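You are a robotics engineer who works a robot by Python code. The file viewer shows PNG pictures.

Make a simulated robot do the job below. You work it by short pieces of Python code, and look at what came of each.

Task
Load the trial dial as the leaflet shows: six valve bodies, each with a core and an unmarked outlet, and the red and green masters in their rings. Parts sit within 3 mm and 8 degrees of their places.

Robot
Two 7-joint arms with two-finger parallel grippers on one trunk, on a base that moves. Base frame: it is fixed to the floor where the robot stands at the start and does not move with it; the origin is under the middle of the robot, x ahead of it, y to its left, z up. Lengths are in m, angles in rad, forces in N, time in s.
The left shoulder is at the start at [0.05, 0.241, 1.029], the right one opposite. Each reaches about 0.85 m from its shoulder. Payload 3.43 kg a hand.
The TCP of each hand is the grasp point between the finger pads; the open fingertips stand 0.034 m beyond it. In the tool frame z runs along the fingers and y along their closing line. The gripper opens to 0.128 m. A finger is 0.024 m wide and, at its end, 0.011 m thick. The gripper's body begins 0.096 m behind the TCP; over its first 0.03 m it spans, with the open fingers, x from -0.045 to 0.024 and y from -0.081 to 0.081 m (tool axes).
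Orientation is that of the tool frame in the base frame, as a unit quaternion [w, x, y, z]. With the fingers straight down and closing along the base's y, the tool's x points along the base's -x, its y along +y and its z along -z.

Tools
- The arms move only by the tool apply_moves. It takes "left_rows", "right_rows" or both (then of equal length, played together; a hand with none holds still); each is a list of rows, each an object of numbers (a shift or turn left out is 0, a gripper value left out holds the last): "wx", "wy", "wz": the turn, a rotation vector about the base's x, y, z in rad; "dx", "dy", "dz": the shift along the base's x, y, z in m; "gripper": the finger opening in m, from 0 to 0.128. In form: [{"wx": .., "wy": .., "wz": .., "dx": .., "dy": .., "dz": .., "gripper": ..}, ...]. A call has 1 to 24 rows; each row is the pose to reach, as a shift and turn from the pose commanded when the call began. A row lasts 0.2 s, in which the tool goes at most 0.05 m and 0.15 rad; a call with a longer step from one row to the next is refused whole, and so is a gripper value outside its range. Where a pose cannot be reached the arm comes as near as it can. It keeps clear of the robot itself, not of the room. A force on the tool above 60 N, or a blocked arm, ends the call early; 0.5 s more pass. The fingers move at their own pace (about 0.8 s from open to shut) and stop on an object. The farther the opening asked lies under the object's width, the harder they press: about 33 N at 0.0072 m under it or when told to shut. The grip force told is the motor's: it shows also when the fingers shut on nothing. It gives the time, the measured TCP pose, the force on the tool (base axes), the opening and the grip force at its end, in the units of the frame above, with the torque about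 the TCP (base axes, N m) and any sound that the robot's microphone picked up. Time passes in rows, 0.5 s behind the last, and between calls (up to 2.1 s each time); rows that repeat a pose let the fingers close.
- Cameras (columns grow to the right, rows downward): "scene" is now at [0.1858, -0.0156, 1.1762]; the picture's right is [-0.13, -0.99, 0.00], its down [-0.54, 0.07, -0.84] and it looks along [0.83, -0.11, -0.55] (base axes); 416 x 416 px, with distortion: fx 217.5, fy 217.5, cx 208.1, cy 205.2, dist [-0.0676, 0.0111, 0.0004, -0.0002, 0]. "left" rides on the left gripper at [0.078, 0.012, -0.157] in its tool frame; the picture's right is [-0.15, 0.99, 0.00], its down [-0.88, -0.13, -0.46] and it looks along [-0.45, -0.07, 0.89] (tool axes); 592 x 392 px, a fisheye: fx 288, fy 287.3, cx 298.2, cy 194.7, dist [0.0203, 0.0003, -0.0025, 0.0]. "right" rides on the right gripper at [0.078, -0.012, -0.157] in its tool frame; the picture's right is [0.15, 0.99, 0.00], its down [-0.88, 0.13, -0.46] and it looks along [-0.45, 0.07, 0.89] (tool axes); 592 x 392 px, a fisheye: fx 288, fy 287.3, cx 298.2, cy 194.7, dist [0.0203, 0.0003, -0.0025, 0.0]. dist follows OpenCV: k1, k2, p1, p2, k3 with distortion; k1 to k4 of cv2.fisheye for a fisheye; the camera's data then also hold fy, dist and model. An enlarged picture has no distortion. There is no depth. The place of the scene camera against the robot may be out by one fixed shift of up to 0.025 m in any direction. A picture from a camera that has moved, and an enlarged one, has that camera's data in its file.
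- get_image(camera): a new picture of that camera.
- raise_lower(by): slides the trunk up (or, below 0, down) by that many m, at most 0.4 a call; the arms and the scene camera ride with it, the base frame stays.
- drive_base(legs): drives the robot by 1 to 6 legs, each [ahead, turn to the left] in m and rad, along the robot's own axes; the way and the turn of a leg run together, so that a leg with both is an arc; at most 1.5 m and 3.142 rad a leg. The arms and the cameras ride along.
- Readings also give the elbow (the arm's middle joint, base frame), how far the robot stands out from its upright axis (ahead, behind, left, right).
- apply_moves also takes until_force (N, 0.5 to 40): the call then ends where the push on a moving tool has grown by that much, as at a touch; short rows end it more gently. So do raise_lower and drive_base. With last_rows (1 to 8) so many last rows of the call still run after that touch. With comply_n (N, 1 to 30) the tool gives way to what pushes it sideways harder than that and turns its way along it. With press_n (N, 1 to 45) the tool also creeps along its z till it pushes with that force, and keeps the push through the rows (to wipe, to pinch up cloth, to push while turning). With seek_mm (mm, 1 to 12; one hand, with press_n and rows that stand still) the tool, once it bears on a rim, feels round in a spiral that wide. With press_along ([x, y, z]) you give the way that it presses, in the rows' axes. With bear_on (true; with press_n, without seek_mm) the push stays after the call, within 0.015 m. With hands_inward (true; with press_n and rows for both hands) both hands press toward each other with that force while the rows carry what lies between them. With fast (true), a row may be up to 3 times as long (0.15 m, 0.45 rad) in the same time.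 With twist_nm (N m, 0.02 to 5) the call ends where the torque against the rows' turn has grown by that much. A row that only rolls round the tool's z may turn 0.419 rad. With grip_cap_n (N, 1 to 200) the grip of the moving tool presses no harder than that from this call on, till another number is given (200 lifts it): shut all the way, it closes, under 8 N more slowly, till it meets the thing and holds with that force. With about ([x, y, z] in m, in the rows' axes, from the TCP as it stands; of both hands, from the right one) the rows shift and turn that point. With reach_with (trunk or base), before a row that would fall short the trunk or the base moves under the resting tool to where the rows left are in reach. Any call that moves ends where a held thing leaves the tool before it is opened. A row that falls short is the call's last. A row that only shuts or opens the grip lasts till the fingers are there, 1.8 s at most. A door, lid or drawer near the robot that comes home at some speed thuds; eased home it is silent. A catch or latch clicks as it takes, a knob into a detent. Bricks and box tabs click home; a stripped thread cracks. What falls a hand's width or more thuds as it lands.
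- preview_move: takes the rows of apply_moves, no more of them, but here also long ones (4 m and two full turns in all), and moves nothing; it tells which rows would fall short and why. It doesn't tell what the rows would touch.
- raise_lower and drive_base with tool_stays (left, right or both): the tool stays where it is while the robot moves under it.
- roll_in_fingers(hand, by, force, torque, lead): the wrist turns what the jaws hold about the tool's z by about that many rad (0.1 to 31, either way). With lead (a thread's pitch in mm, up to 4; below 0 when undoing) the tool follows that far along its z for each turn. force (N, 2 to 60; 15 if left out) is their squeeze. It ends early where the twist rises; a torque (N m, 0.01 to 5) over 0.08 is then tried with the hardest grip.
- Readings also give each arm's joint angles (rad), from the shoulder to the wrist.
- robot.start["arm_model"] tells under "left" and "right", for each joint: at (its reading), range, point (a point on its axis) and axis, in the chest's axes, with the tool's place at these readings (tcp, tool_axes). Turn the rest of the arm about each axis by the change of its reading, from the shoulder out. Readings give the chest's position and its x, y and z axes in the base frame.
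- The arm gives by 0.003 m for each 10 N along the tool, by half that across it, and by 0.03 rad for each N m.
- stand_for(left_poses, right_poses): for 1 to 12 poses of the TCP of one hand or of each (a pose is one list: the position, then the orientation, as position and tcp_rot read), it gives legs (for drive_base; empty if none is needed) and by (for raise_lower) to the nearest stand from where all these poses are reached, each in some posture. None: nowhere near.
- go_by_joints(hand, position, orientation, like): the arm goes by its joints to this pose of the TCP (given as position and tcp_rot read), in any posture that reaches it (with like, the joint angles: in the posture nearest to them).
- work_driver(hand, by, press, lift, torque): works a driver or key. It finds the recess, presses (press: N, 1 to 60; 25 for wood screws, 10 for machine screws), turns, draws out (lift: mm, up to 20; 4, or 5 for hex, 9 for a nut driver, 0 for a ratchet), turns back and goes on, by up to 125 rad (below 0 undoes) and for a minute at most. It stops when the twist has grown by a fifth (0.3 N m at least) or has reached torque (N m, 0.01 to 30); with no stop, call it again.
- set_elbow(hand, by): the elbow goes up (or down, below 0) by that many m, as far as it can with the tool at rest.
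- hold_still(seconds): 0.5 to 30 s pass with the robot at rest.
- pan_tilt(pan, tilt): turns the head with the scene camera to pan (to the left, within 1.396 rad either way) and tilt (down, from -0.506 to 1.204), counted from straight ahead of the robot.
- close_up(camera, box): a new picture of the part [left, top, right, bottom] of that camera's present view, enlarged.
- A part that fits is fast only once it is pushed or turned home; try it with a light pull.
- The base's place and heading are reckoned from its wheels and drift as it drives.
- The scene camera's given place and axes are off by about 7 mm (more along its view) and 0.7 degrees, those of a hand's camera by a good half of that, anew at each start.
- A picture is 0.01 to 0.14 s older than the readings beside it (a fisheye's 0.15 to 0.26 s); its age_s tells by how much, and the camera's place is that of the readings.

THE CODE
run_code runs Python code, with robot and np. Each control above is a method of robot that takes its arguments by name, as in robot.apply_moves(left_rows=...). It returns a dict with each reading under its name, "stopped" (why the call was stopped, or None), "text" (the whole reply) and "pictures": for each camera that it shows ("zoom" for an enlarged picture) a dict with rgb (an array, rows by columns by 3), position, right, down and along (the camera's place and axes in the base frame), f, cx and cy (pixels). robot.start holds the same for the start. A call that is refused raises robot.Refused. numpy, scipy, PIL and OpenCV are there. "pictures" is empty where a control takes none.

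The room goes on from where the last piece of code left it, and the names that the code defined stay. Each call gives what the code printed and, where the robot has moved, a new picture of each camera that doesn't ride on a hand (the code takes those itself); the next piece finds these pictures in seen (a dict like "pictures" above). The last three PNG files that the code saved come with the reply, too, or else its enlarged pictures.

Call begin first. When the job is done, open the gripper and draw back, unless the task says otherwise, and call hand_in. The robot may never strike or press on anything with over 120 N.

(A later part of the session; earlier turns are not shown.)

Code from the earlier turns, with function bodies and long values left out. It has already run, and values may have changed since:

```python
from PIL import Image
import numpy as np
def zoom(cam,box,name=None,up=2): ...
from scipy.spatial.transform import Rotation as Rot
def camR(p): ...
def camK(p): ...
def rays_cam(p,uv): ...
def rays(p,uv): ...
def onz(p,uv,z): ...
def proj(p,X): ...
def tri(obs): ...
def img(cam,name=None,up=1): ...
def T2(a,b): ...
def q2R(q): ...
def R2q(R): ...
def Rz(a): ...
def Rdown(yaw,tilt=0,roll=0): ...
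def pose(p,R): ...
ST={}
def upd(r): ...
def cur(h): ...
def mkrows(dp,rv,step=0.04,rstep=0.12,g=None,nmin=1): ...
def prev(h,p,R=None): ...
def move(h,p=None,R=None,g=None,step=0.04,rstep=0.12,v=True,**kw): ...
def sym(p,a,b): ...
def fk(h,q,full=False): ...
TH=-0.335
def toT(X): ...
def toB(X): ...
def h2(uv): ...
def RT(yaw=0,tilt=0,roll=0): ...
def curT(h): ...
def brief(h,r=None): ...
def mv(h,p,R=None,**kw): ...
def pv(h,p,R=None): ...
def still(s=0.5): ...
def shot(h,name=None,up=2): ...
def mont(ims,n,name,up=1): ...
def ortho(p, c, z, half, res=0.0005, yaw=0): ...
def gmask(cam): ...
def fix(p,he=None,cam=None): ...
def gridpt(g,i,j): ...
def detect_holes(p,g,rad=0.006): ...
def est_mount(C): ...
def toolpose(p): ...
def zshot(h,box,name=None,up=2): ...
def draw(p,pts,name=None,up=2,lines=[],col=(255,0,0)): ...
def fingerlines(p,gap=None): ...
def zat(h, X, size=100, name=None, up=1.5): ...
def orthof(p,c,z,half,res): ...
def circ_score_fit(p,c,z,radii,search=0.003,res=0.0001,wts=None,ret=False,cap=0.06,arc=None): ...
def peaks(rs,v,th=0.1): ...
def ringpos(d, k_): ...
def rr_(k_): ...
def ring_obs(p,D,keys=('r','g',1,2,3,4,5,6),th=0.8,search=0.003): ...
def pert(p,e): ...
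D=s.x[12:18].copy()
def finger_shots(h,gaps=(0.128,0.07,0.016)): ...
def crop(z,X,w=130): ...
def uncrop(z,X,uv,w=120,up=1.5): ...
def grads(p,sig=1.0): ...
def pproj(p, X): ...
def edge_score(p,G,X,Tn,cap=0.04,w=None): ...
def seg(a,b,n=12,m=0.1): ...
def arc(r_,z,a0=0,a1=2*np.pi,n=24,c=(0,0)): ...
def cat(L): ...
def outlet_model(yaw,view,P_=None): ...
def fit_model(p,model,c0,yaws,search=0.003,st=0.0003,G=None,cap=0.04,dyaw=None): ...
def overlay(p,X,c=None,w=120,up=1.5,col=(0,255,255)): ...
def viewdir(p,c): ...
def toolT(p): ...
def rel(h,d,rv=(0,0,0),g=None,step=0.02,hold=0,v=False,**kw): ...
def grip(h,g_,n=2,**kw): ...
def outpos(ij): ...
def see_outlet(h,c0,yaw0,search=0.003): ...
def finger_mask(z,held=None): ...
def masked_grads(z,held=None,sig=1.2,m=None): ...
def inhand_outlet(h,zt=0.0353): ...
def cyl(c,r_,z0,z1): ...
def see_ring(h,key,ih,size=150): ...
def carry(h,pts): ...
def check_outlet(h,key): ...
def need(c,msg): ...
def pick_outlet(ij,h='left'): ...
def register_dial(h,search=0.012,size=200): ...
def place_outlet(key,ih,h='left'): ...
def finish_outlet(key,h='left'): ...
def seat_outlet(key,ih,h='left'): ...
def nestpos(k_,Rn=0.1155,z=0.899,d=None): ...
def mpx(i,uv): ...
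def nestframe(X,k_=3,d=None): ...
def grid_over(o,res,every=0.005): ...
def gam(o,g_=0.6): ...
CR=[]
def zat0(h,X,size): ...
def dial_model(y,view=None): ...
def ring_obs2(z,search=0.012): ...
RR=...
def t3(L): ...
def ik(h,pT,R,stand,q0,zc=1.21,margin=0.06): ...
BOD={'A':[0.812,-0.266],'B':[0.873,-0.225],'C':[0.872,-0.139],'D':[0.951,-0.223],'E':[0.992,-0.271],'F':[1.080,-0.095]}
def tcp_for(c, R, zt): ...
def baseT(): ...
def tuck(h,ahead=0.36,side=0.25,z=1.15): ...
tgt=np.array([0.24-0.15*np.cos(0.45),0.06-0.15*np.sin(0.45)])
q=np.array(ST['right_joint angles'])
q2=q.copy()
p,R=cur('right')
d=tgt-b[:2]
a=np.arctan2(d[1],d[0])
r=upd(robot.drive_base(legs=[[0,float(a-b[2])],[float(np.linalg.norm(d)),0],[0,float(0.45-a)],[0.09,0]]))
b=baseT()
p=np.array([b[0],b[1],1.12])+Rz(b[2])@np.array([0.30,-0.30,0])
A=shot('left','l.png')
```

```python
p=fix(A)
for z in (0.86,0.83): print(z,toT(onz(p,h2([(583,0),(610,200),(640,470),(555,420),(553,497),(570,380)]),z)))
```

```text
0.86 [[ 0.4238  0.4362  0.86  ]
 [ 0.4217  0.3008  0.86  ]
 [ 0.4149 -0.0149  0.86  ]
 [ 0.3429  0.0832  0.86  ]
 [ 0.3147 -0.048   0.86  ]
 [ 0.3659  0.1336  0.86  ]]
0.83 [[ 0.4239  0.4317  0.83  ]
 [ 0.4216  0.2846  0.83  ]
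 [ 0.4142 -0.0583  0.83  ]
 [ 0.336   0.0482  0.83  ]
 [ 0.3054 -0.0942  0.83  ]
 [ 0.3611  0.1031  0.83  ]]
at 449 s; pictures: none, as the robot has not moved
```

```python
r=upd(robot.drive_base(legs=[[0.075,0]])); print(r['stopped'],baseT())
mv('left',[0.41,0.42,1.08],RT(-1.57,0.35)); still(); A=shot('left','l.png')
mv('left',[0.45,0.50,1.13],RT(0.0)); 
print(pv('right',[0.64,0.19,1.03],RT()))
mv('right',[0.64,0.19,1.03],RT()); still()
c,y,sc,im=register_dial('right',0.025); print(c,y,sc,D); Image.fromarray(im).save('a.png')
```

```text
stopped in leg 1: the robot was blocked (the scanner: something stands in the base's way); the commanded pose is now the measured one [0.2432 0.0618 0.446 ]
left t 453.4 pT [0.4103 0.4186 1.0799] z [ 0.001 -0.341 -0.94 ] yaw -1.570 FT [-0.8  1.   0.1] gap 0.1281 gf 0.0 q [1.477, 1.342, -1.19, 2.218, 2.044, -1.651, -1.07] stopped None
left t 457.1 pT [0.4497 0.5027 1.129 ] z [ 0.003  0.009 -1.   ] yaw 0.001 FT [-0.5  0.5  0.6] gap 0.1281 gf 0.1 q [1.73, 1.161, -1.271, 2.019, 1.827, -1.941, 0.475] stopped None
every row is in reach
right t 458.8 pT [0.6394 0.1934 1.0307] z [-0.001 -0.004 -1.   ] yaw 0.001 FT [-0.7 -1.3  0.1] gap 0.1281 gf 0.1 q [2.044, 0.323, -1.991, 1.799, 1.972, -1.246, 1.756] stopped None
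[0.613  0.1895 0.9104] -0.01039300671769093 0.9099280710135972 [ 0.6076  0.1994  0.9104 -0.0001  0.0631  0.0207]
at 459 s; pictures: scene, l.png, a.png
```

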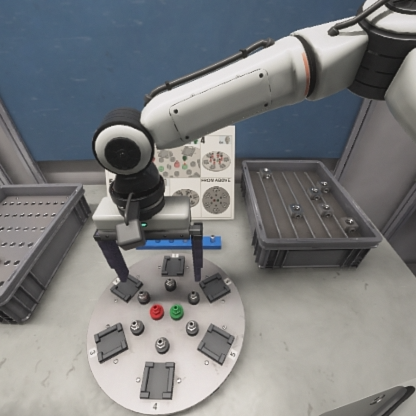

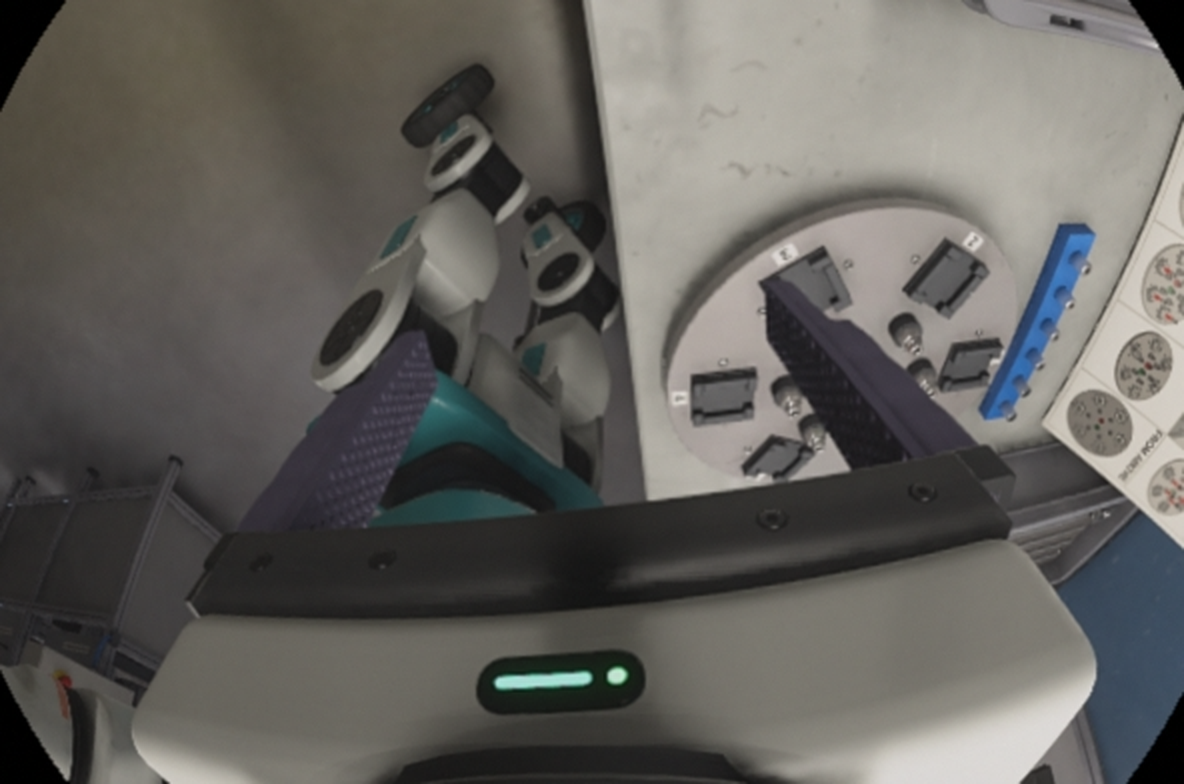

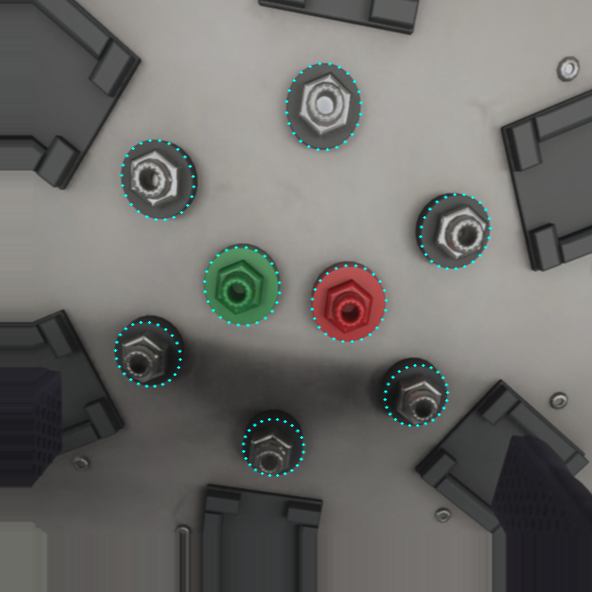

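```python
def remap_world(c,y):
    global D
    D0=D.copy(); f=lambda X:(np.array([c[0],c[1],0])+Rz(y-D0[3])@(np.array([X[0],X[1],0])-[D0[0],D0[1],0]))[:2]
    D=D.copy(); D[:2]=c[:2]; D[3]=y; return f
f=remap_world(c,y); BOD={n:f(v) for n,v in BOD.items()}; print(BOD)
carry('right',[([0.68,0.05,1.10],RT())])
BW=[]
for p,y,t in [([0.86,-0.20,1.07],0,0),([0.90,-0.21,1.06],0,0.0),([0.84,-0.21,1.06],-1.4,0),([0.78,-0.22,1.07],-2.9,0.0)]:
    s_=pv('right',p,RT(y,t))
    if 'every row' not in s_: print(p,y,t,s_); continue
    mv('right',p,RT(y,t)); still(); BW.append({n:zat('right',[*BOD[n],0.96],90) for n in 'ABCD'}); BW[-1]['full']=shot('right')
mont([gam(b[n]['rgb']) for b in BW for n in 'ABC'],3,'m.png',0.9)
```

```text
{'A': array([ 0.8126, -0.278 ]), 'B': array([ 0.874 , -0.2376]), 'C': array([ 0.8739, -0.1516]), 'D': array([ 0.952 , -0.2364]), 'E': array([ 0.9925, -0.2848]), 'F': array([ 1.0823, -0.1097])}
right t 460.7 pT [0.6797 0.0511 1.1011] z [-0.001  0.004 -1.   ] yaw 0.003 FT [ 0.7  0.  -0.1] gap 0.1281 gf 0.1 q [2.236, 0.81, -1.99, 2.019, 2.007, -1.461, 1.529] stopped None
right t 462.9 pT [ 0.8593 -0.2008  1.0679] z [ 0.003 -0.004 -1.   ] yaw -0.003 FT [-0.8 -0.5 -0.1] gap 0.1281 gf 0.1 q [2.197, 1.269, -2.124, 1.487, 1.737, -1.635, 0.621] stopped None
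right t 464.3 pT [ 0.8999 -0.2097  1.0605] z [-0.002 -0.    -1.   ] yaw 0.001 FT [-0.2 -0.1  0.6] gap 0.1281 gf 0.2 q [2.147, 1.145, -2.182, 1.25, 1.81, -1.574, 0.475] stopped None
right t 467.6 pT [ 0.8414 -0.2096  1.0613] z [-0.002  0.004 -1.   ] yaw -1.397 FT [0.5 1.1 0.1] gap 0.1281 gf 0.1 q [2.248, 1.339, -2.161, 1.567, 1.719, -1.644, 2.032] stopped None
[0.78, -0.22, 1.07] -2.9 0.0 right hand would fall short: row 9, 10, 11, 12, 13 (row 9: joint 7 at its end (1 is at the shoulder); short by 0.006 m and 0.14 rad; another posture of the arm reaches the last pose; with reach_with the robot looks for a place from which the rows are in reach)
at 468 s; pictures: scene, m.png
```

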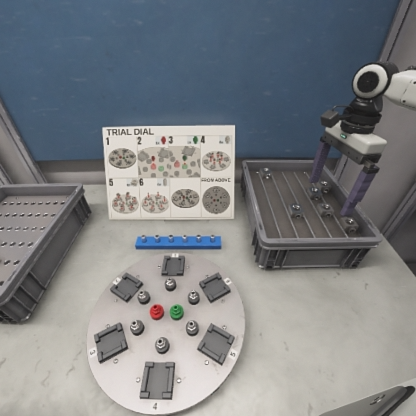

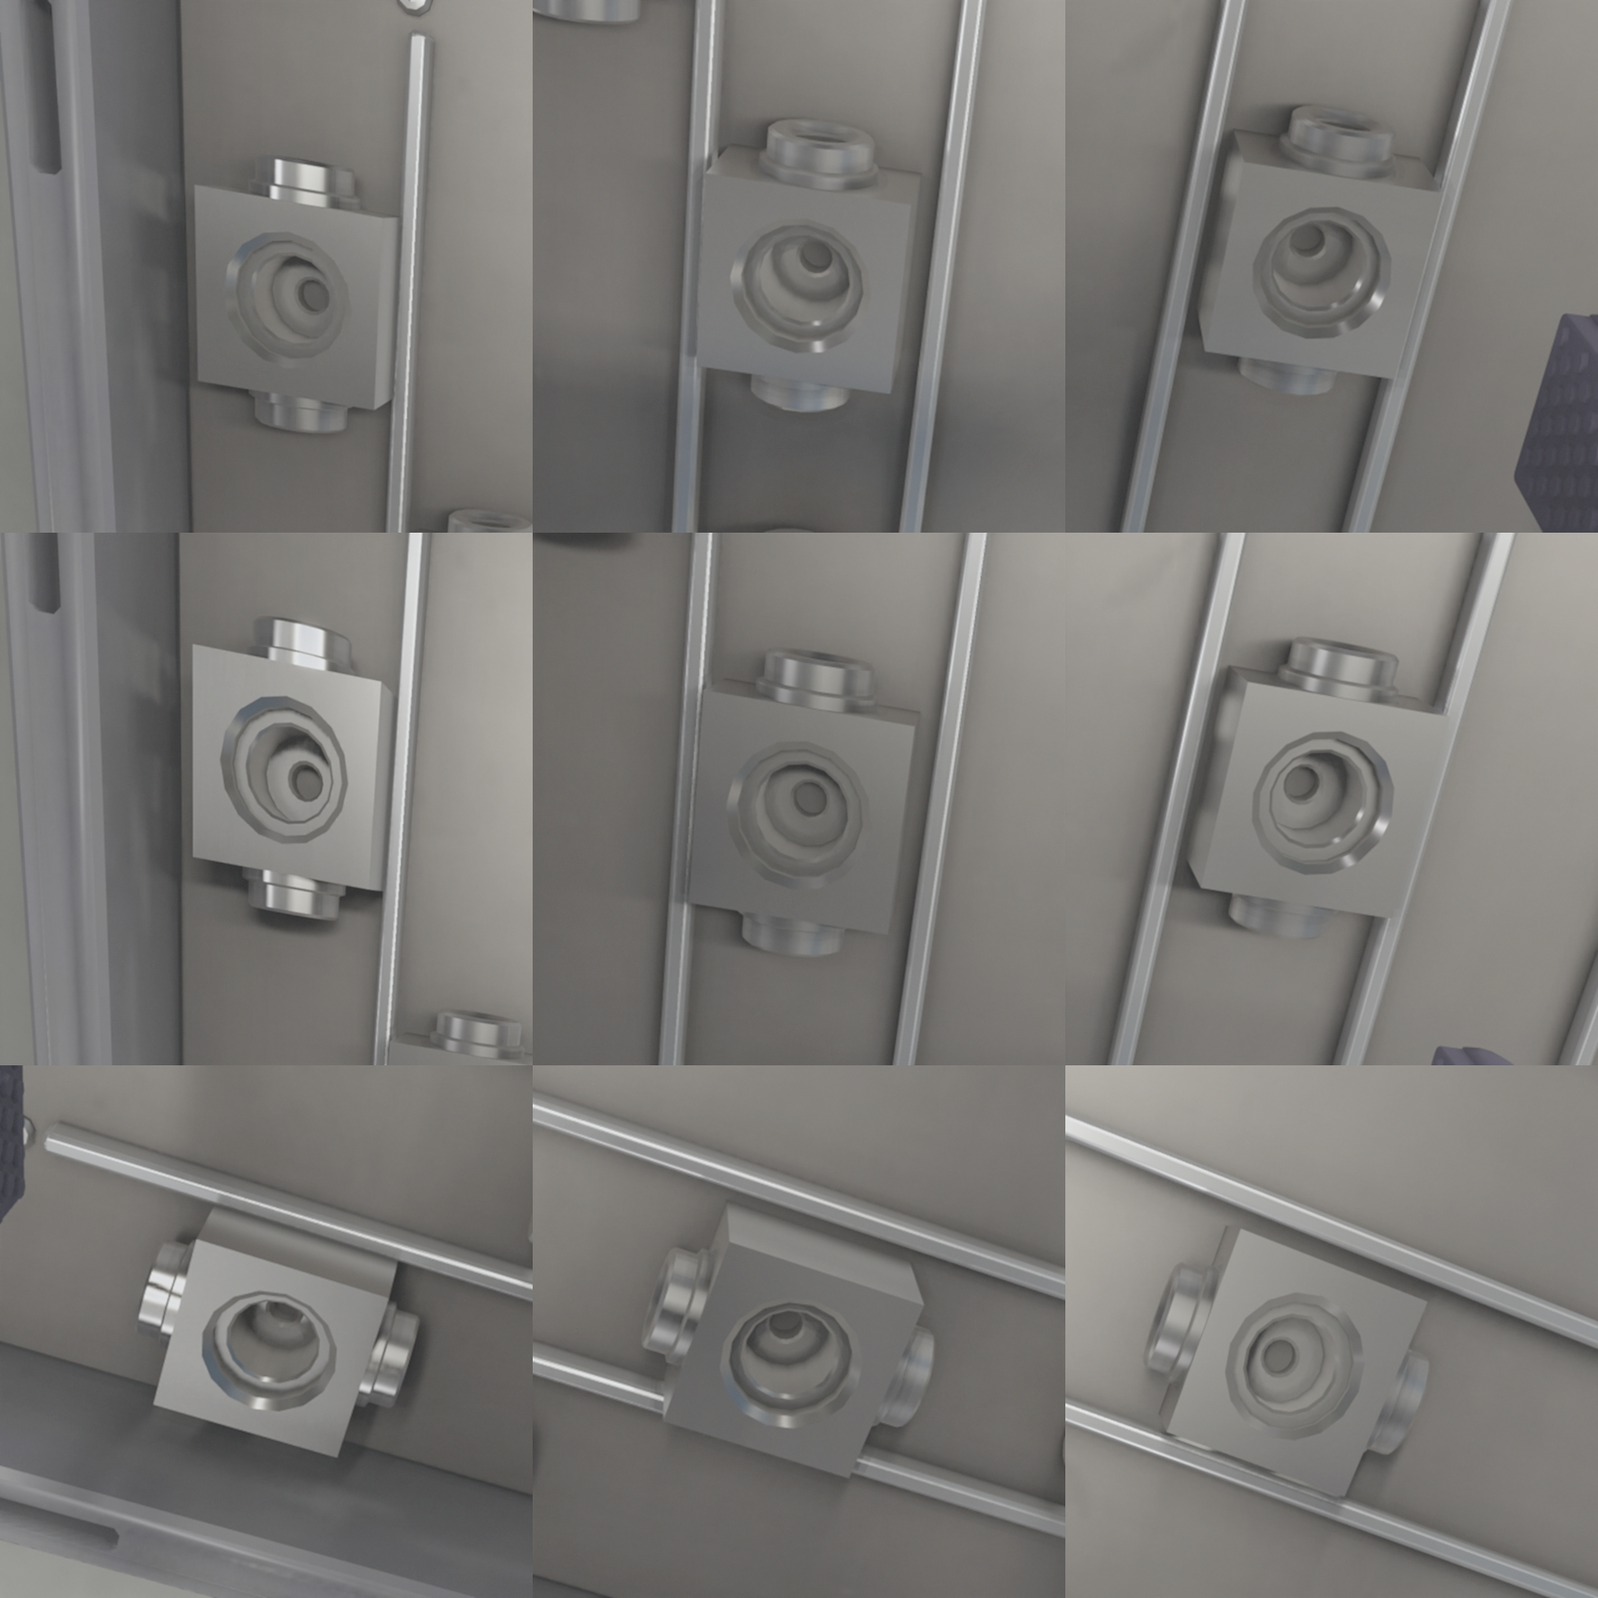

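```python
def bpx(i,j,uv): u,v=(np.array(uv,float)+0.5)/0.9-0.5; return np.array([u-592*j,v-592*i])
cB={'top near-right':[(707,173),(705,687),(665,1415)],'top near-left':[(910,203),(915,726),(725,1250)],'top far-left':[(890,393),(886,934),(922,1304)],'top far-right':[(697,365),(690,903),(850,1478)],
    'bot near-left':[(921,173),(920,712),(729,1204)],'hole':[(816,257),(810,798),(786,1322)]}
for n,L in cB.items():
    X,e=tri([(fix(BW[i]['B']),bpx(i,1,uv)) for i,uv in enumerate(L)]); print(n,toT(X),np.round(np.array(e)*1000,1))
ims=[grid_over(gam(ortho(fix(BW[i][n]),BOD[n],zz,0.035,0.000125)),0.000125) for (i,n,zz) in [(1,'B',0.966),(2,'C',0.966),(2,'B',0.954),(0,'A',0.966),(0,'A',0.942),(0,'A',0.977)]]
mont(ims,3,'m.png')
```

```text
top near-right [ 0.8556 -0.2553  0.9671] [0.3 0.4 0.3]
top near-left [ 0.8551 -0.2223  0.9727] [0.6 0.4 0.3]
top far-left [ 0.889  -0.223   0.9683] [0.1 0.1 0.1]
top far-right [ 0.8884 -0.2556  0.9692] [0.3 0.2 0.3]
bot near-left [ 0.856  -0.2224  0.9493] [0.4 0.2 0.6]
hole [ 0.8722 -0.239   0.9513] [0.1 0.2 0.1]
at 468 s; pictures: m.png
```

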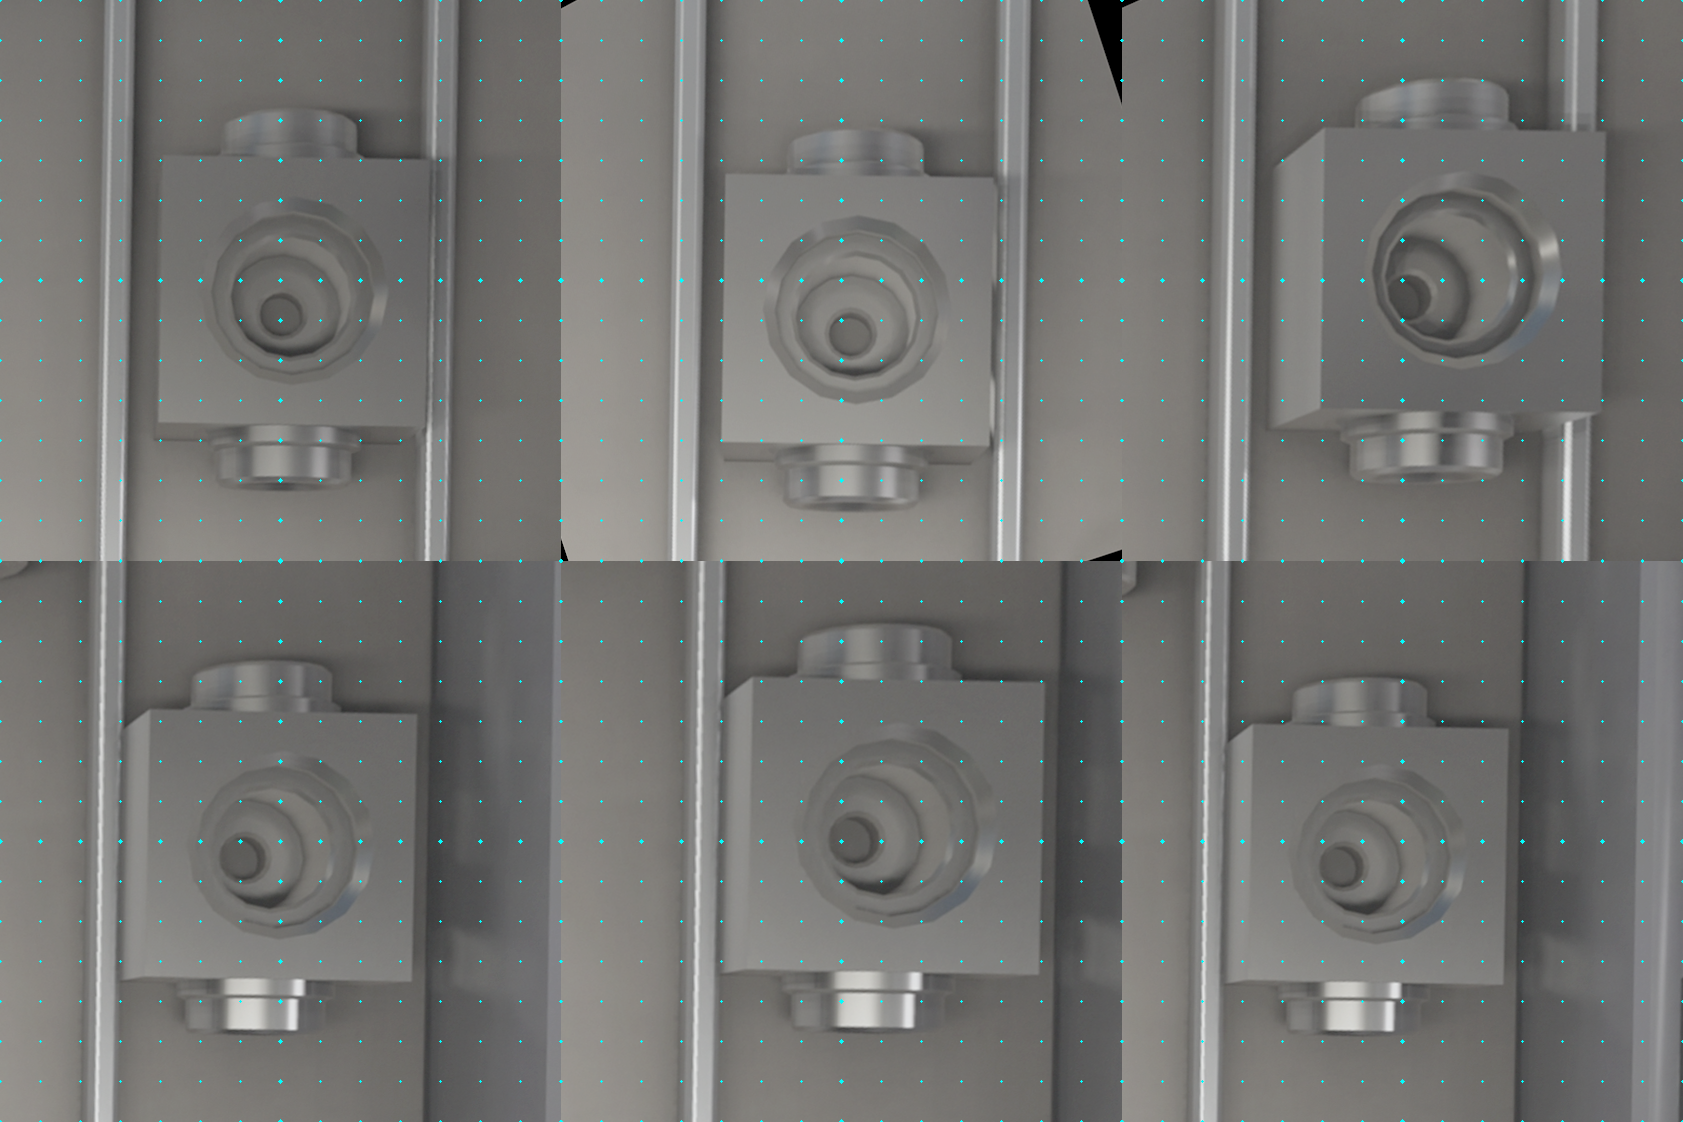

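```python
BD=dict(w=0.0165,H=0.024,r=0.0113)
def body_model(yaw,view,B=None,bottom=True):
    B=B or BD; w=B['w']; R=Rz(yaw); V=[R@np.array(v) for v in [(w,w,0),(-w,w,0),(-w,-w,0),(w,-w,0),(w,w,0)]]; L=[]
    for i in range(4):
        L.append(seg(V[i],V[i+1],20,0.05)); n_=V[i]+V[i+1]
        if bottom and (n_/np.linalg.norm(n_))@view<-0.15:
            X,Tn=seg(V[i]-[0,0,B['H']],V[i+1]-[0,0,B['H']],20,0.03)
            keep=np.ones(20,bool) if i%2==0 else (np.abs(np.arange(20)-9.5)>6)
            L.append((X[keep],Tn[keep]))
    L.append(arc(B['r'],0,n=40))
    return cat(L)
obs=[(i,n) for i in range(3) for n in 'ABCD']
GG={o:masked_grads(BW[o[0]][o[1]],None,1.0) for o in obs}
res={};ims=[]
for i,n in obs:
    p=fix(BW[i][n]); c,y,sc=fit_model(p,body_model,[*BOD[n],0.968],np.radians(np.arange(-6,7,1.5)),0.006,0.0004,G=GG[i,n],cap=0.02)
    res[i,n]=(c,y); print(i,n,c,round(np.degrees(y),1),round(sc,2)); ims.append(gam(overlay(p,body_model(y,viewdir(p,c))[0]+c,c,200,1.0)))
mont(ims,4,'m.png')
for n in 'ABCD':
    X,e=tri([(fix(BW[i][n]),pproj(fix(BW[i][n]),res[i,n][0])) for i in range(3)]); print(n,toT(X),np.round(np.array(e)*1000,1))
def tot(B): return np.mean([edge_score(fix(BW[i][n]),GG[i,n],*(lambda m:((m[0]+res[i,n][0])[None],m[1][None]))(body_model(res[i,n][1],viewdir(fix(BW[i][n]),res[i,n][0]),B)),0.02)[0] for i,n in obs])
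for key,vals in [('w',np.arange(0.016,0.0171,0.0001)),('H',np.arange(0.02,0.029,0.001)),('r',np.arange(0.011,0.0118,0.0001))]: print(key,[(round(float(v)*1000,1),round(float(tot({**BD,key:v})),3)) for v in vals])
```

```text
0 A [ 0.8119 -0.2775  0.968 ] -1.5 0.78
0 B [ 0.8723 -0.2393  0.968 ] -0.4 0.65
0 C [ 0.8698 -0.1533  0.968 ] 0.0 0.76
0 D [ 0.9505 -0.2392  0.968 ] -1.1 0.79
1 A [ 0.8119 -0.2773  0.968 ] -0.7 0.94
1 B [ 0.8723 -0.239   0.968 ] -1.1 0.75
1 C [ 0.87   -0.1531  0.968 ] -1.1 0.77
1 D [ 0.9503 -0.2389  0.968 ] -1.1 0.81
2 A [ 0.8119 -0.2778  0.968 ] -1.5 0.93
2 B [ 0.8725 -0.2394  0.968 ] -0.4 0.65
2 C [ 0.8699 -0.1534  0.968 ] -1.1 0.82
2 D [ 0.9507 -0.2397  0.968 ] -1.5 0.26
A [ 0.8119 -0.2772  0.9689] [0.1 0.1 0.1]
B [ 0.8722 -0.2391  0.9686] [0.2 0.2 0.1]
C [ 0.8698 -0.1533  0.9685] [0.1 0.2 0. ]
D [ 0.9494 -0.2389  0.97  ] [0.2 0.1 0.2]
w [(16.0, 0.323), (16.1, 0.397), (16.2, 0.524), (16.3, 0.648), (16.4, 0.717), (16.5, 0.742), (16.6, 0.733), (16.7, 0.709), (16.8, 0.673), (16.9, 0.622), (17.0, 0.555), (17.1, 0.491)]
H [(20.0, 0.768), (21.0, 0.751), (22.0, 0.752), (23.0, 0.748), (24.0, 0.742), (25.0, 0.732), (26.0, 0.72), (27.0, 0.723), (28.0, 0.725)]
r [(11.0, 0.615), (11.1, 0.646), (11.2, 0.694), (11.3, 0.742), (11.4, 0.773), (11.5, 0.787), (11.6, 0.79), (11.7, 0.779), (11.8, 0.75)]
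at 468 s; pictures: m.png
```

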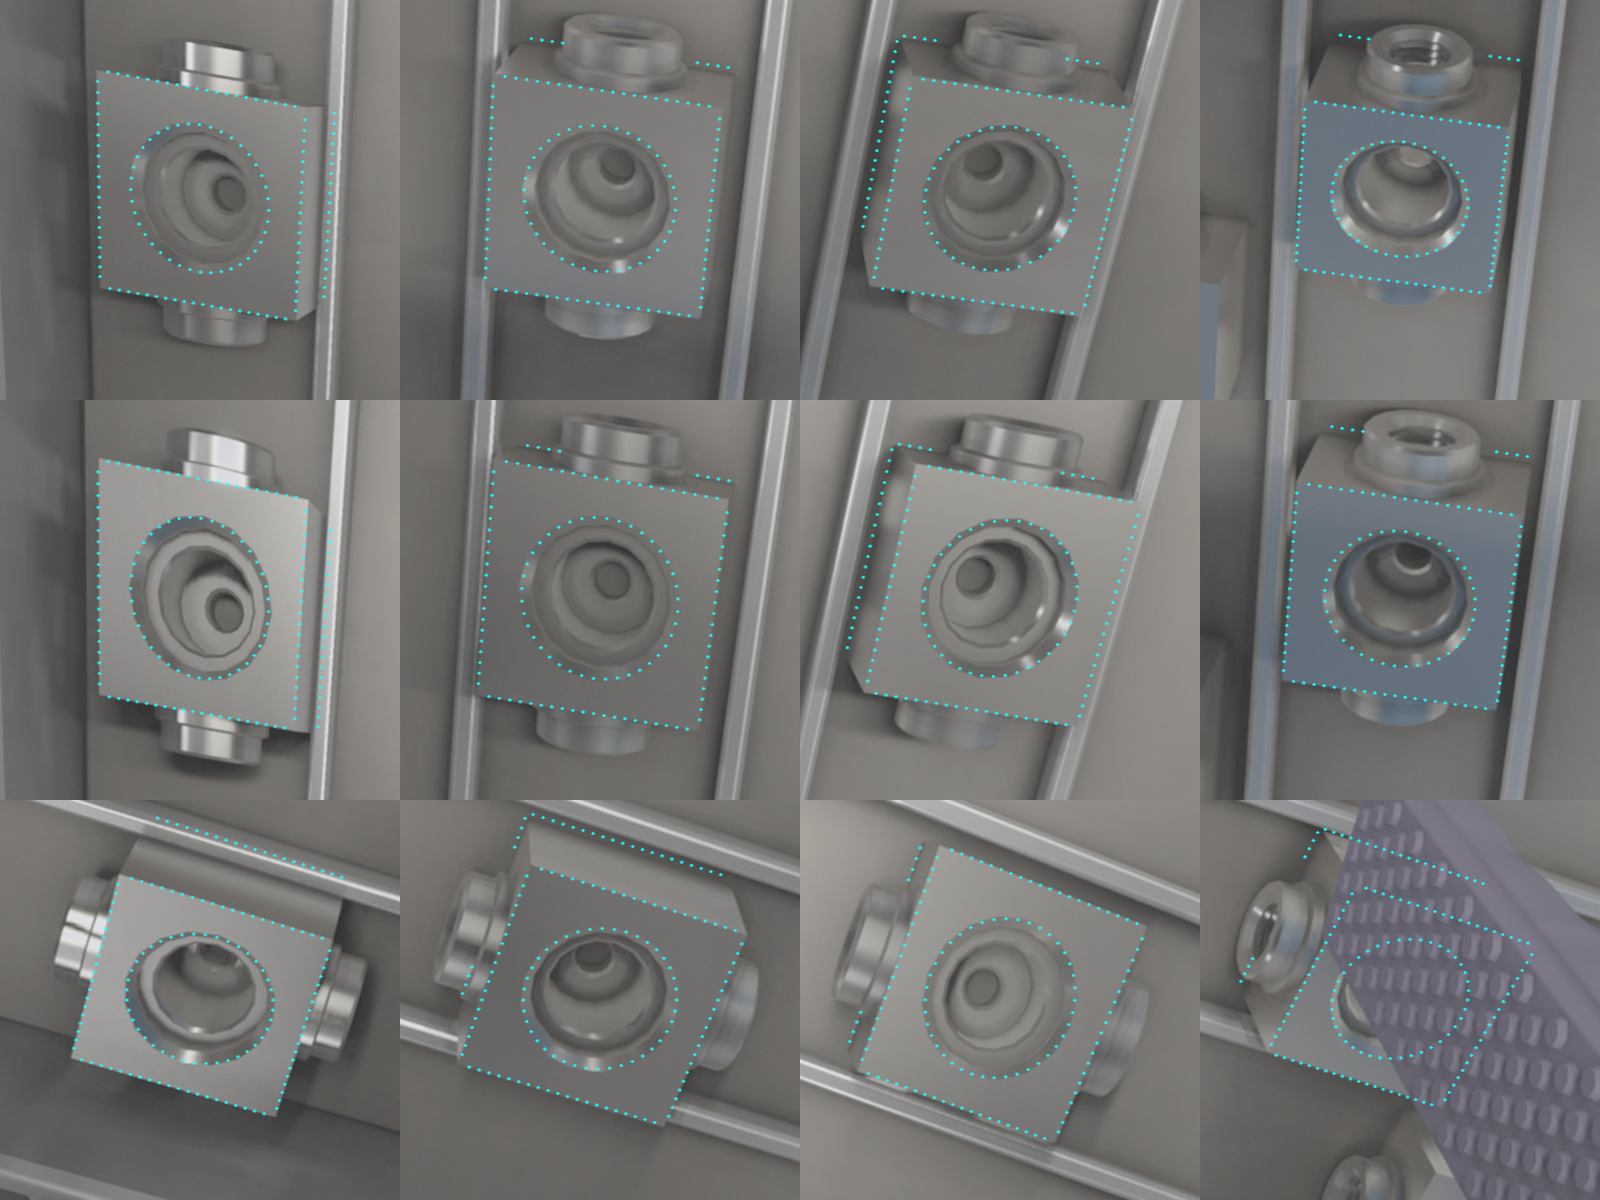

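```python
BD.update(r=0.01155,H=0.022); BTOP=0.9685
for n in 'ABCD': BOD[n]=res[0,n][0][:2]
NP=dict(Rn=0.1173,o=0.0258,zt=-0.0044,zb=-0.017,gi=0.0111,ri=0.019)   # z relative to ring tops
def nest_edges(k_,yaw,camrel,N=None,inner=True):
    # points relative to dial centre at ring-top height; camrel = camera relative to the same
    N=N or NP; R=Rz((k_-1)*np.pi/3+yaw); c=R@np.array([N['Rn'],0,0]); cl=R.T@(camrel-c); o,zt,zb,gi,ri=N['o'],N['zt'],N['zb'],N['gi'],N['ri']; L=[]
    for s_ in(1,-1):
        # sides
        if s_*cl[1]>o: L.append(seg([-o,s_*o,zb],[o,s_*o,zb],24,0.04))
        else: L.append(seg([-o,s_*o,zt],[o,s_*o,zt],24,0.04))
        if s_*cl[0]>o: L.append(seg([s_*o,-o,zb],[s_*o,o,zb],24,0.04))
        else:
            for t_ in(1,-1): L.append(seg([s_*o,t_*gi,zt],[s_*o,t_*o,zt],8,0.1))
        if inner:
            L.append(seg([-0.016,s_*ri,zt],[0.016,s_*ri,zt],8))
            for t_ in(1,-1): L.append(seg([s_*0.02,t_*gi,zt],[s_*o,t_*gi,zt],3,0.2))
    X,Tn=cat(L); return X@R.T+c,Tn@R.T
D_old=np.array([0.6076,0.1994,0.9104,0,0.0631,0.0207])
data=[]
for (full,z),(ob,c,sc) in zip(CR,RR):
    p=fix(z); G=masked_grads(z,None,1.0); c,y,sc=fit_model(p,dial_model,D_old[:3],np.arange(-0.009,0.01,0.003),0.003,0.0003,G=G); data.append((p,G,c,y))
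def nscore(N):
    t=[]
    for p,G,c,y in data:
        X,Tn=cat([nest_edges(k_,y,toT(p['position'])-c,N) for k_ in range(1,7)]); X=X+c; uv=pproj(p,X); ok=(uv>5).all(1)&(uv<587).all(1)
        t.append(edge_score(p,G,X[ok][None],Tn[ok][None],0.04)[0])
    return np.mean(t)
from scipy.optimize import minimize
keys=list(NP)
r_=minimize(lambda x:-nscore(dict(zip(keys,x*1e-3))),np.array([NP[k_] for k_ in keys])*1e3,method='Nelder-Mead',options=dict(initial_simplex=np.array([NP[k_] for k_ in keys])*1e3+np.vstack([np.zeros(6),np.eye(6)*0.6]),xatol=0.02,fatol=1e-4))
print(nscore(NP),-r_.fun,dict(zip(keys,r_.x.round(2)))); NP=dict(zip(keys,r_.x*1e-3))
ims=[]
for p,G,c,y in [data[0],data[2],data[6]]:
    X,Tn=cat([nest_edges(k_,y,toT(p['position'])-c) for k_ in range(1,7)]); ims.append(overlay(p,X+c,toT(onz(p,(295.5,295.5),0.9))[0],296,1.0))
mont(ims,3,'m.png')
```

```text
0.7166679676873319 0.7966381146743432 {'Rn': np.float64(116.94), 'o': np.float64(26.32), 'zt': np.float64(-3.89), 'zb': np.float64(-16.66), 'gi': np.float64(11.09), 'ri': np.float64(17.94)}
at 468 s; pictures: m.png
```

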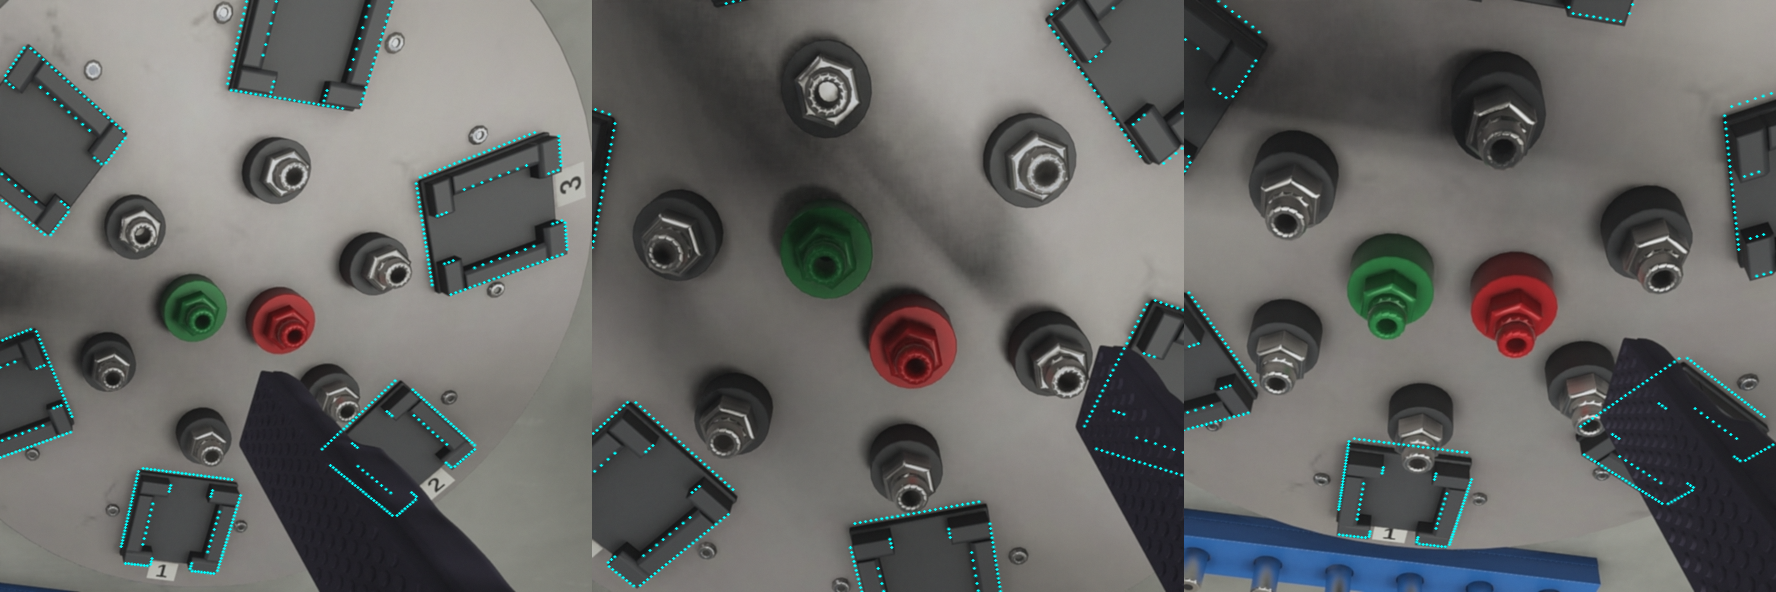

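```python
def nestpos(k_,Rn=None,z=None,d=None):
    d=D if d is None else d; a=(k_-1)*np.pi/3+d[3]; Rn=Rn or NP['Rn']; return np.array([d[0]+Rn*np.cos(a),d[1]+Rn*np.sin(a),d[2]+NP['zt'] if z is None else z])
def yaw_of(R): return np.arctan2(-R[0,1],R[1,1])
def see_body(h,c0,y0,search=0.004,size=110,dys=np.arange(-4.5,4.6,1.5),zs=(0,),held=None):
    z=zat(h,c0,size); p=fix(z); G=masked_grads(z,held,1.0); best=None
    for dz in zs:
        b=fit_model(p,lambda y,v:body_model(y,v,bottom=False),np.array(c0)+[0,0,dz],y0+np.radians(dys),search,0.0004,G=G,cap=0.02)
        if best is None or b[2]>best[2]: best=b
    c,y,sc=best; t,R=toolT(z)
    return dict(c=c,y=y,sc=sc,t=t,R=R,tip=t+R[:,2]*0.034,im=gam(overlay(p,body_model(y,viewdir(p,c))[0]+c,c,240,1.0),0.7),z=z)
def wrap(a,per=np.pi): return (a+per/2)%per-per/2
def approach_body(n,tilt=0,off=0.0,depth=0.0115,gap=0.046,h='right',y0=-0.017,back=0.0):
    c=np.r_[BOD[n],BTOP]; R=RT(y0+off,tilt); grip(h,gap,1)
    carry(h,[(tcp_for(c[:2]-[back,0],R,BTOP+0.07),R),(tcp_for(c,R,BTOP+0.02),R)]); still()
    o=see_body(h,c,y0,0.006); e=o['c']-o['tip']; dy=wrap(o['y']+off-yaw_of(o['R'])); print('hover',o['c'],np.degrees(o['y']).round(1),round(o['sc'],2),e*1000,np.degrees(dy).round(1))
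    need(o['sc']>0.35 and np.abs(e[:2]).max()<0.007,'body not found')
    r=rel(h,[e[0],e[1],e[2]+0.004],rv=[0,0,dy],step=0.008,about=[float(x) for x in toB(o['R'][:,2]*0.034)]); need(not r['stopped'],'stopped'); still()
    o=see_body(h,o['c'],o['y'],0.002,dys=np.arange(-2,2.1,1)); e=o['c']-o['tip']; print('low',round(o['sc'],2),e*1000,np.degrees(wrap(o['y']+off-yaw_of(o['R']))).round(1))
    need(o['sc']>0.3 and np.abs(e[:2]).max()<0.003,'not centred')
    r=rel(h,[e[0],e[1],e[2]-depth],step=0.003,until_force=4); need(not r['stopped'],'touched something'); still()
    o=see_body(h,o['c'],o['y'],0.002,dys=np.arange(-2,2.1,1)); e=o['c']-o['tip']; print('down',round(o['sc'],2),e*1000,np.degrees(wrap(o['y']+off-yaw_of(o['R']))).round(1)); brief(h)
    return o
carry('right',[([0.84,-0.18,1.08],RT(0))])
o=approach_body('C'); Image.fromarray(o['im']).save('a.png'); z=zoom('scene',[255,165,335,245],'b.png',1.5)
```

```text
right t 470.9 pT [ 0.8408 -0.1802  1.0783] z [-0.002  0.002 -1.   ] yaw -0.003 FT [0.2 0.5 1.2] gap 0.1281 gf 0.0 q [2.241, 1.269, -2.126, 1.578, 1.761, -1.662, 0.707] stopped None
right t 474.0 pT [ 0.8702 -0.1549  1.0224] z [ 0.002 -0.002 -1.   ] yaw -0.019 FT [-0.4  0.8  0.4] gap 0.0457 gf 0.1 q [2.056, 1.166, -2.138, 1.485, 1.765, -1.473, 0.717] stopped None
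hover [ 0.8696 -0.1513  0.9685] -0.6 0.93 [ -0.4313   2.0127 -19.8937] 0.4
low 0.9 [-0.8663 -1.1842 -4.1184] -0.5
down 0.85 [-0.2407  0.1443 12.2052] -0.5
right t 478.1 pT [ 0.8692 -0.1533  0.991 ] z [ 0.002  0.    -1.   ] yaw -0.011 FT [ 0.5 -0.2 -0.3] gap 0.0457 gf 0.0 q [1.988, 1.169, -2.143, 1.496, 1.744, -1.4, 0.721] stopped None
at 478 s; pictures: scene, a.png, b.png
```

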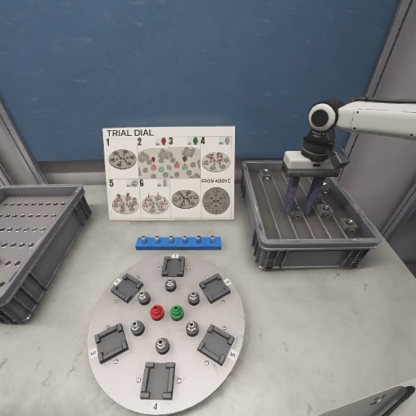

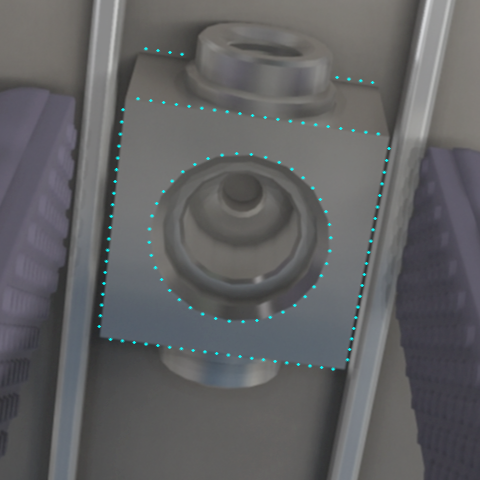

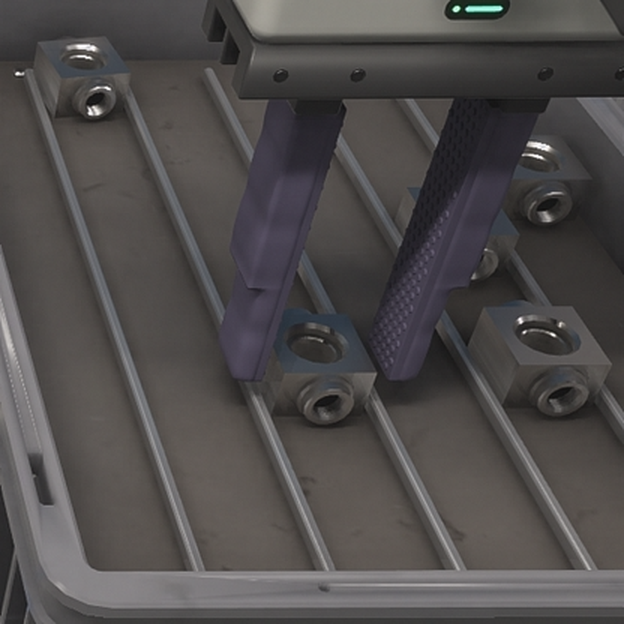

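```python
BD['H']=0.0203
def grasp_body(o,h='right',wid=0.033,f=25):
    grip(h,0.0,2,grip_cap_n=f); still(); brief(h); need(wid-0.0025<ST[h+'_finger_gap']<wid+0.001,'bad gap')
    o=see_body(h,o['c'],o['y'],0.003,dys=np.arange(-2,2.1,1)); ih=o['R'].T@(o['c']-o['t']); Rb=o['R'].T@Rz(o['y']); print('gripped',round(o['sc'],2),ih*1000)
    r=rel(h,[0,0,0.04],step=0.008); need(not r['stopped'],'stopped'); still(); brief(h); need(wid-0.0025<ST[h+'_finger_gap']<wid+0.001,'bad gap')
    p,R=cur(h); Rt=Rz(TH).T@R
    o2=see_body(h,toT(p)+Rt@ih,o['y'],0.003,dys=np.arange(-2,2.1,1)); 
    # keep the part's depth in the hand from the gripped picture
    cam=toT(fix(o2['z'])['position']); d=o2['c']-cam; up=o2['R']@Rb[:,2]; s_=((o2['t']+o2['R']@ih-cam)@up)/(d@up); ih2=o2['R'].T@(cam+s_*d-o2['t'])
    print('lifted',round(o2['sc'],2),ih2*1000,np.degrees(o2['y']-o['y']).round(1))
    return dict(ih=ih2,Rb=Rb,im=o2['im'])
def held_boxes(H):
    V=np.array([[x,y,z] for x in(-.0245,.0245) for y in(-.0175,.0175) for z in(0.001,-0.021)]); return [list(V@H['Rb'].T+H['ih'])]
def see_nest(h,k_,H=None,size=170,search=0.003):
    c0=nestpos(k_); z=zat(h,c0,size); p=fix(z); t,R=toolT(z); G=masked_grads(z,held_boxes(H) if H else None,1.0); cam=toT(p['position'])
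    def model(y,view):
        d_=np.r_[0,0,0,y,D[4],D[5]]; L=[nest_edges(k_,y,cam-D[:3])]*2
        for j in ('r','g',1,2,3,4,5,6):
            if np.linalg.norm(ringpos(D,j)-c0)<0.11: L.append(arc(0.0143 if j in('r','g') else 0.0128,0,n=24,c=ringpos(d_,j)))
        X,Tn=cat(L); X=X-Rz((k_-1)*np.pi/3+y)@np.array([NP['Rn'],0,NP['zt']]); uv=pproj(p,X+c0); ok=(uv>12).all(1)&(uv<580).all(1); return X[ok],Tn[ok]
    best=None
    for dz in (-0.001,0,0.001):
        b=fit_model(p,model,c0+[0,0,dz],[D[3]],search,G=G,cap=0.04)
        if best is None or b[2]>best[2]: best=b
    c,y,sc=best; o=dict(c=c,sc=sc,t=t,R=R,im=overlay(p,model(y,0)[0]+c,c,240,1.0))
    if H:
        Rb=R@H['Rb']; o['err']=c-(t+R@H['ih']+Rb@[0,0,-BD['H']]); o['dy']=wrap((k_-1)*np.pi/3+D[3]-np.arctan2(Rb[1,0],Rb[0,0])); o['up']=Rb[:,2]
    return o
def over_nest(k_,H,yaw,h='right',via=(0.72,-0.02)):
    # yaw: direction of the body's port axis
    Rt=Rz(yaw+D[3])@H['Rb'].T; R=Rz(TH)@Rt; c=nestpos(k_); p=c+[0,0,BD['H']+0.006]-Rt@H['ih']; p0=curT(h)
    R0=cur(h)[1]; y0=yaw_of(Rz(TH).T@R0); y1=y0+wrap(yaw_of(Rt)-y0,2*np.pi)
    Rm=Rot.from_rotvec(Rot.from_matrix(R@R0.T).as_rotvec()/2).as_matrix()@R0
    carry(h,[([p0[0],p0[1],max(p0[2],1.06)],None),([via[0],via[1],1.07],Rm),(p+[0,0,0.06],R),(p,R)]); still()
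rel('right',[0,0,0.002])
H=grasp_body(o)
over_nest(2,H,np.pi/3)
n_=see_nest('right',2,H); print(n_['sc'],(n_['c']-nestpos(2))*1000,n_['err']*1000,np.degrees(n_['dy']),n_['up'])
mont([H['im'],n_['im']],2,'m.png',1.5)
```

```text
right t 480.2 pT [ 0.8678 -0.1528  0.9928] z [ 0.002 -0.002 -1.   ] yaw -0.011 FT [ 0.2 -0.5  2.5] gap 0.0338 gf 23.3 q [1.991, 1.169, -2.14, 1.497, 1.742, -1.407, 0.721] stopped None
gripped 0.56 [-0.0912 -0.2034 24.8329]
right t 482.1 pT [ 0.8677 -0.1534  1.0318] z [ 0.002  0.    -1.   ] yaw -0.011 FT [-0.2 -0.1 -2.1] gap 0.0338 gf 23.9 q [2.051, 1.171, -2.093, 1.485, 1.756, -1.511, 0.716] stopped None
lifted 0.56 [-0.0447 -0.1596 24.8327] 1.0
right t 487.4 pT [0.6739 0.292  0.9591] z [ 0.  0. -1.] yaw 1.046 FT [-0.2  0.   1.8] gap 0.0338 gf 24.3 q [1.735, 0.047, -1.915, 1.293, 1.827, -1.299, 0.581] stopped None
0.4366234884556247 [ 0.    0.84 -1.  ] [-1.0621 -0.4518 -7.7646] 0.21328221294976407 [0.0024 0.0008 1.    ]
at 488 s; pictures: scene, m.png
```

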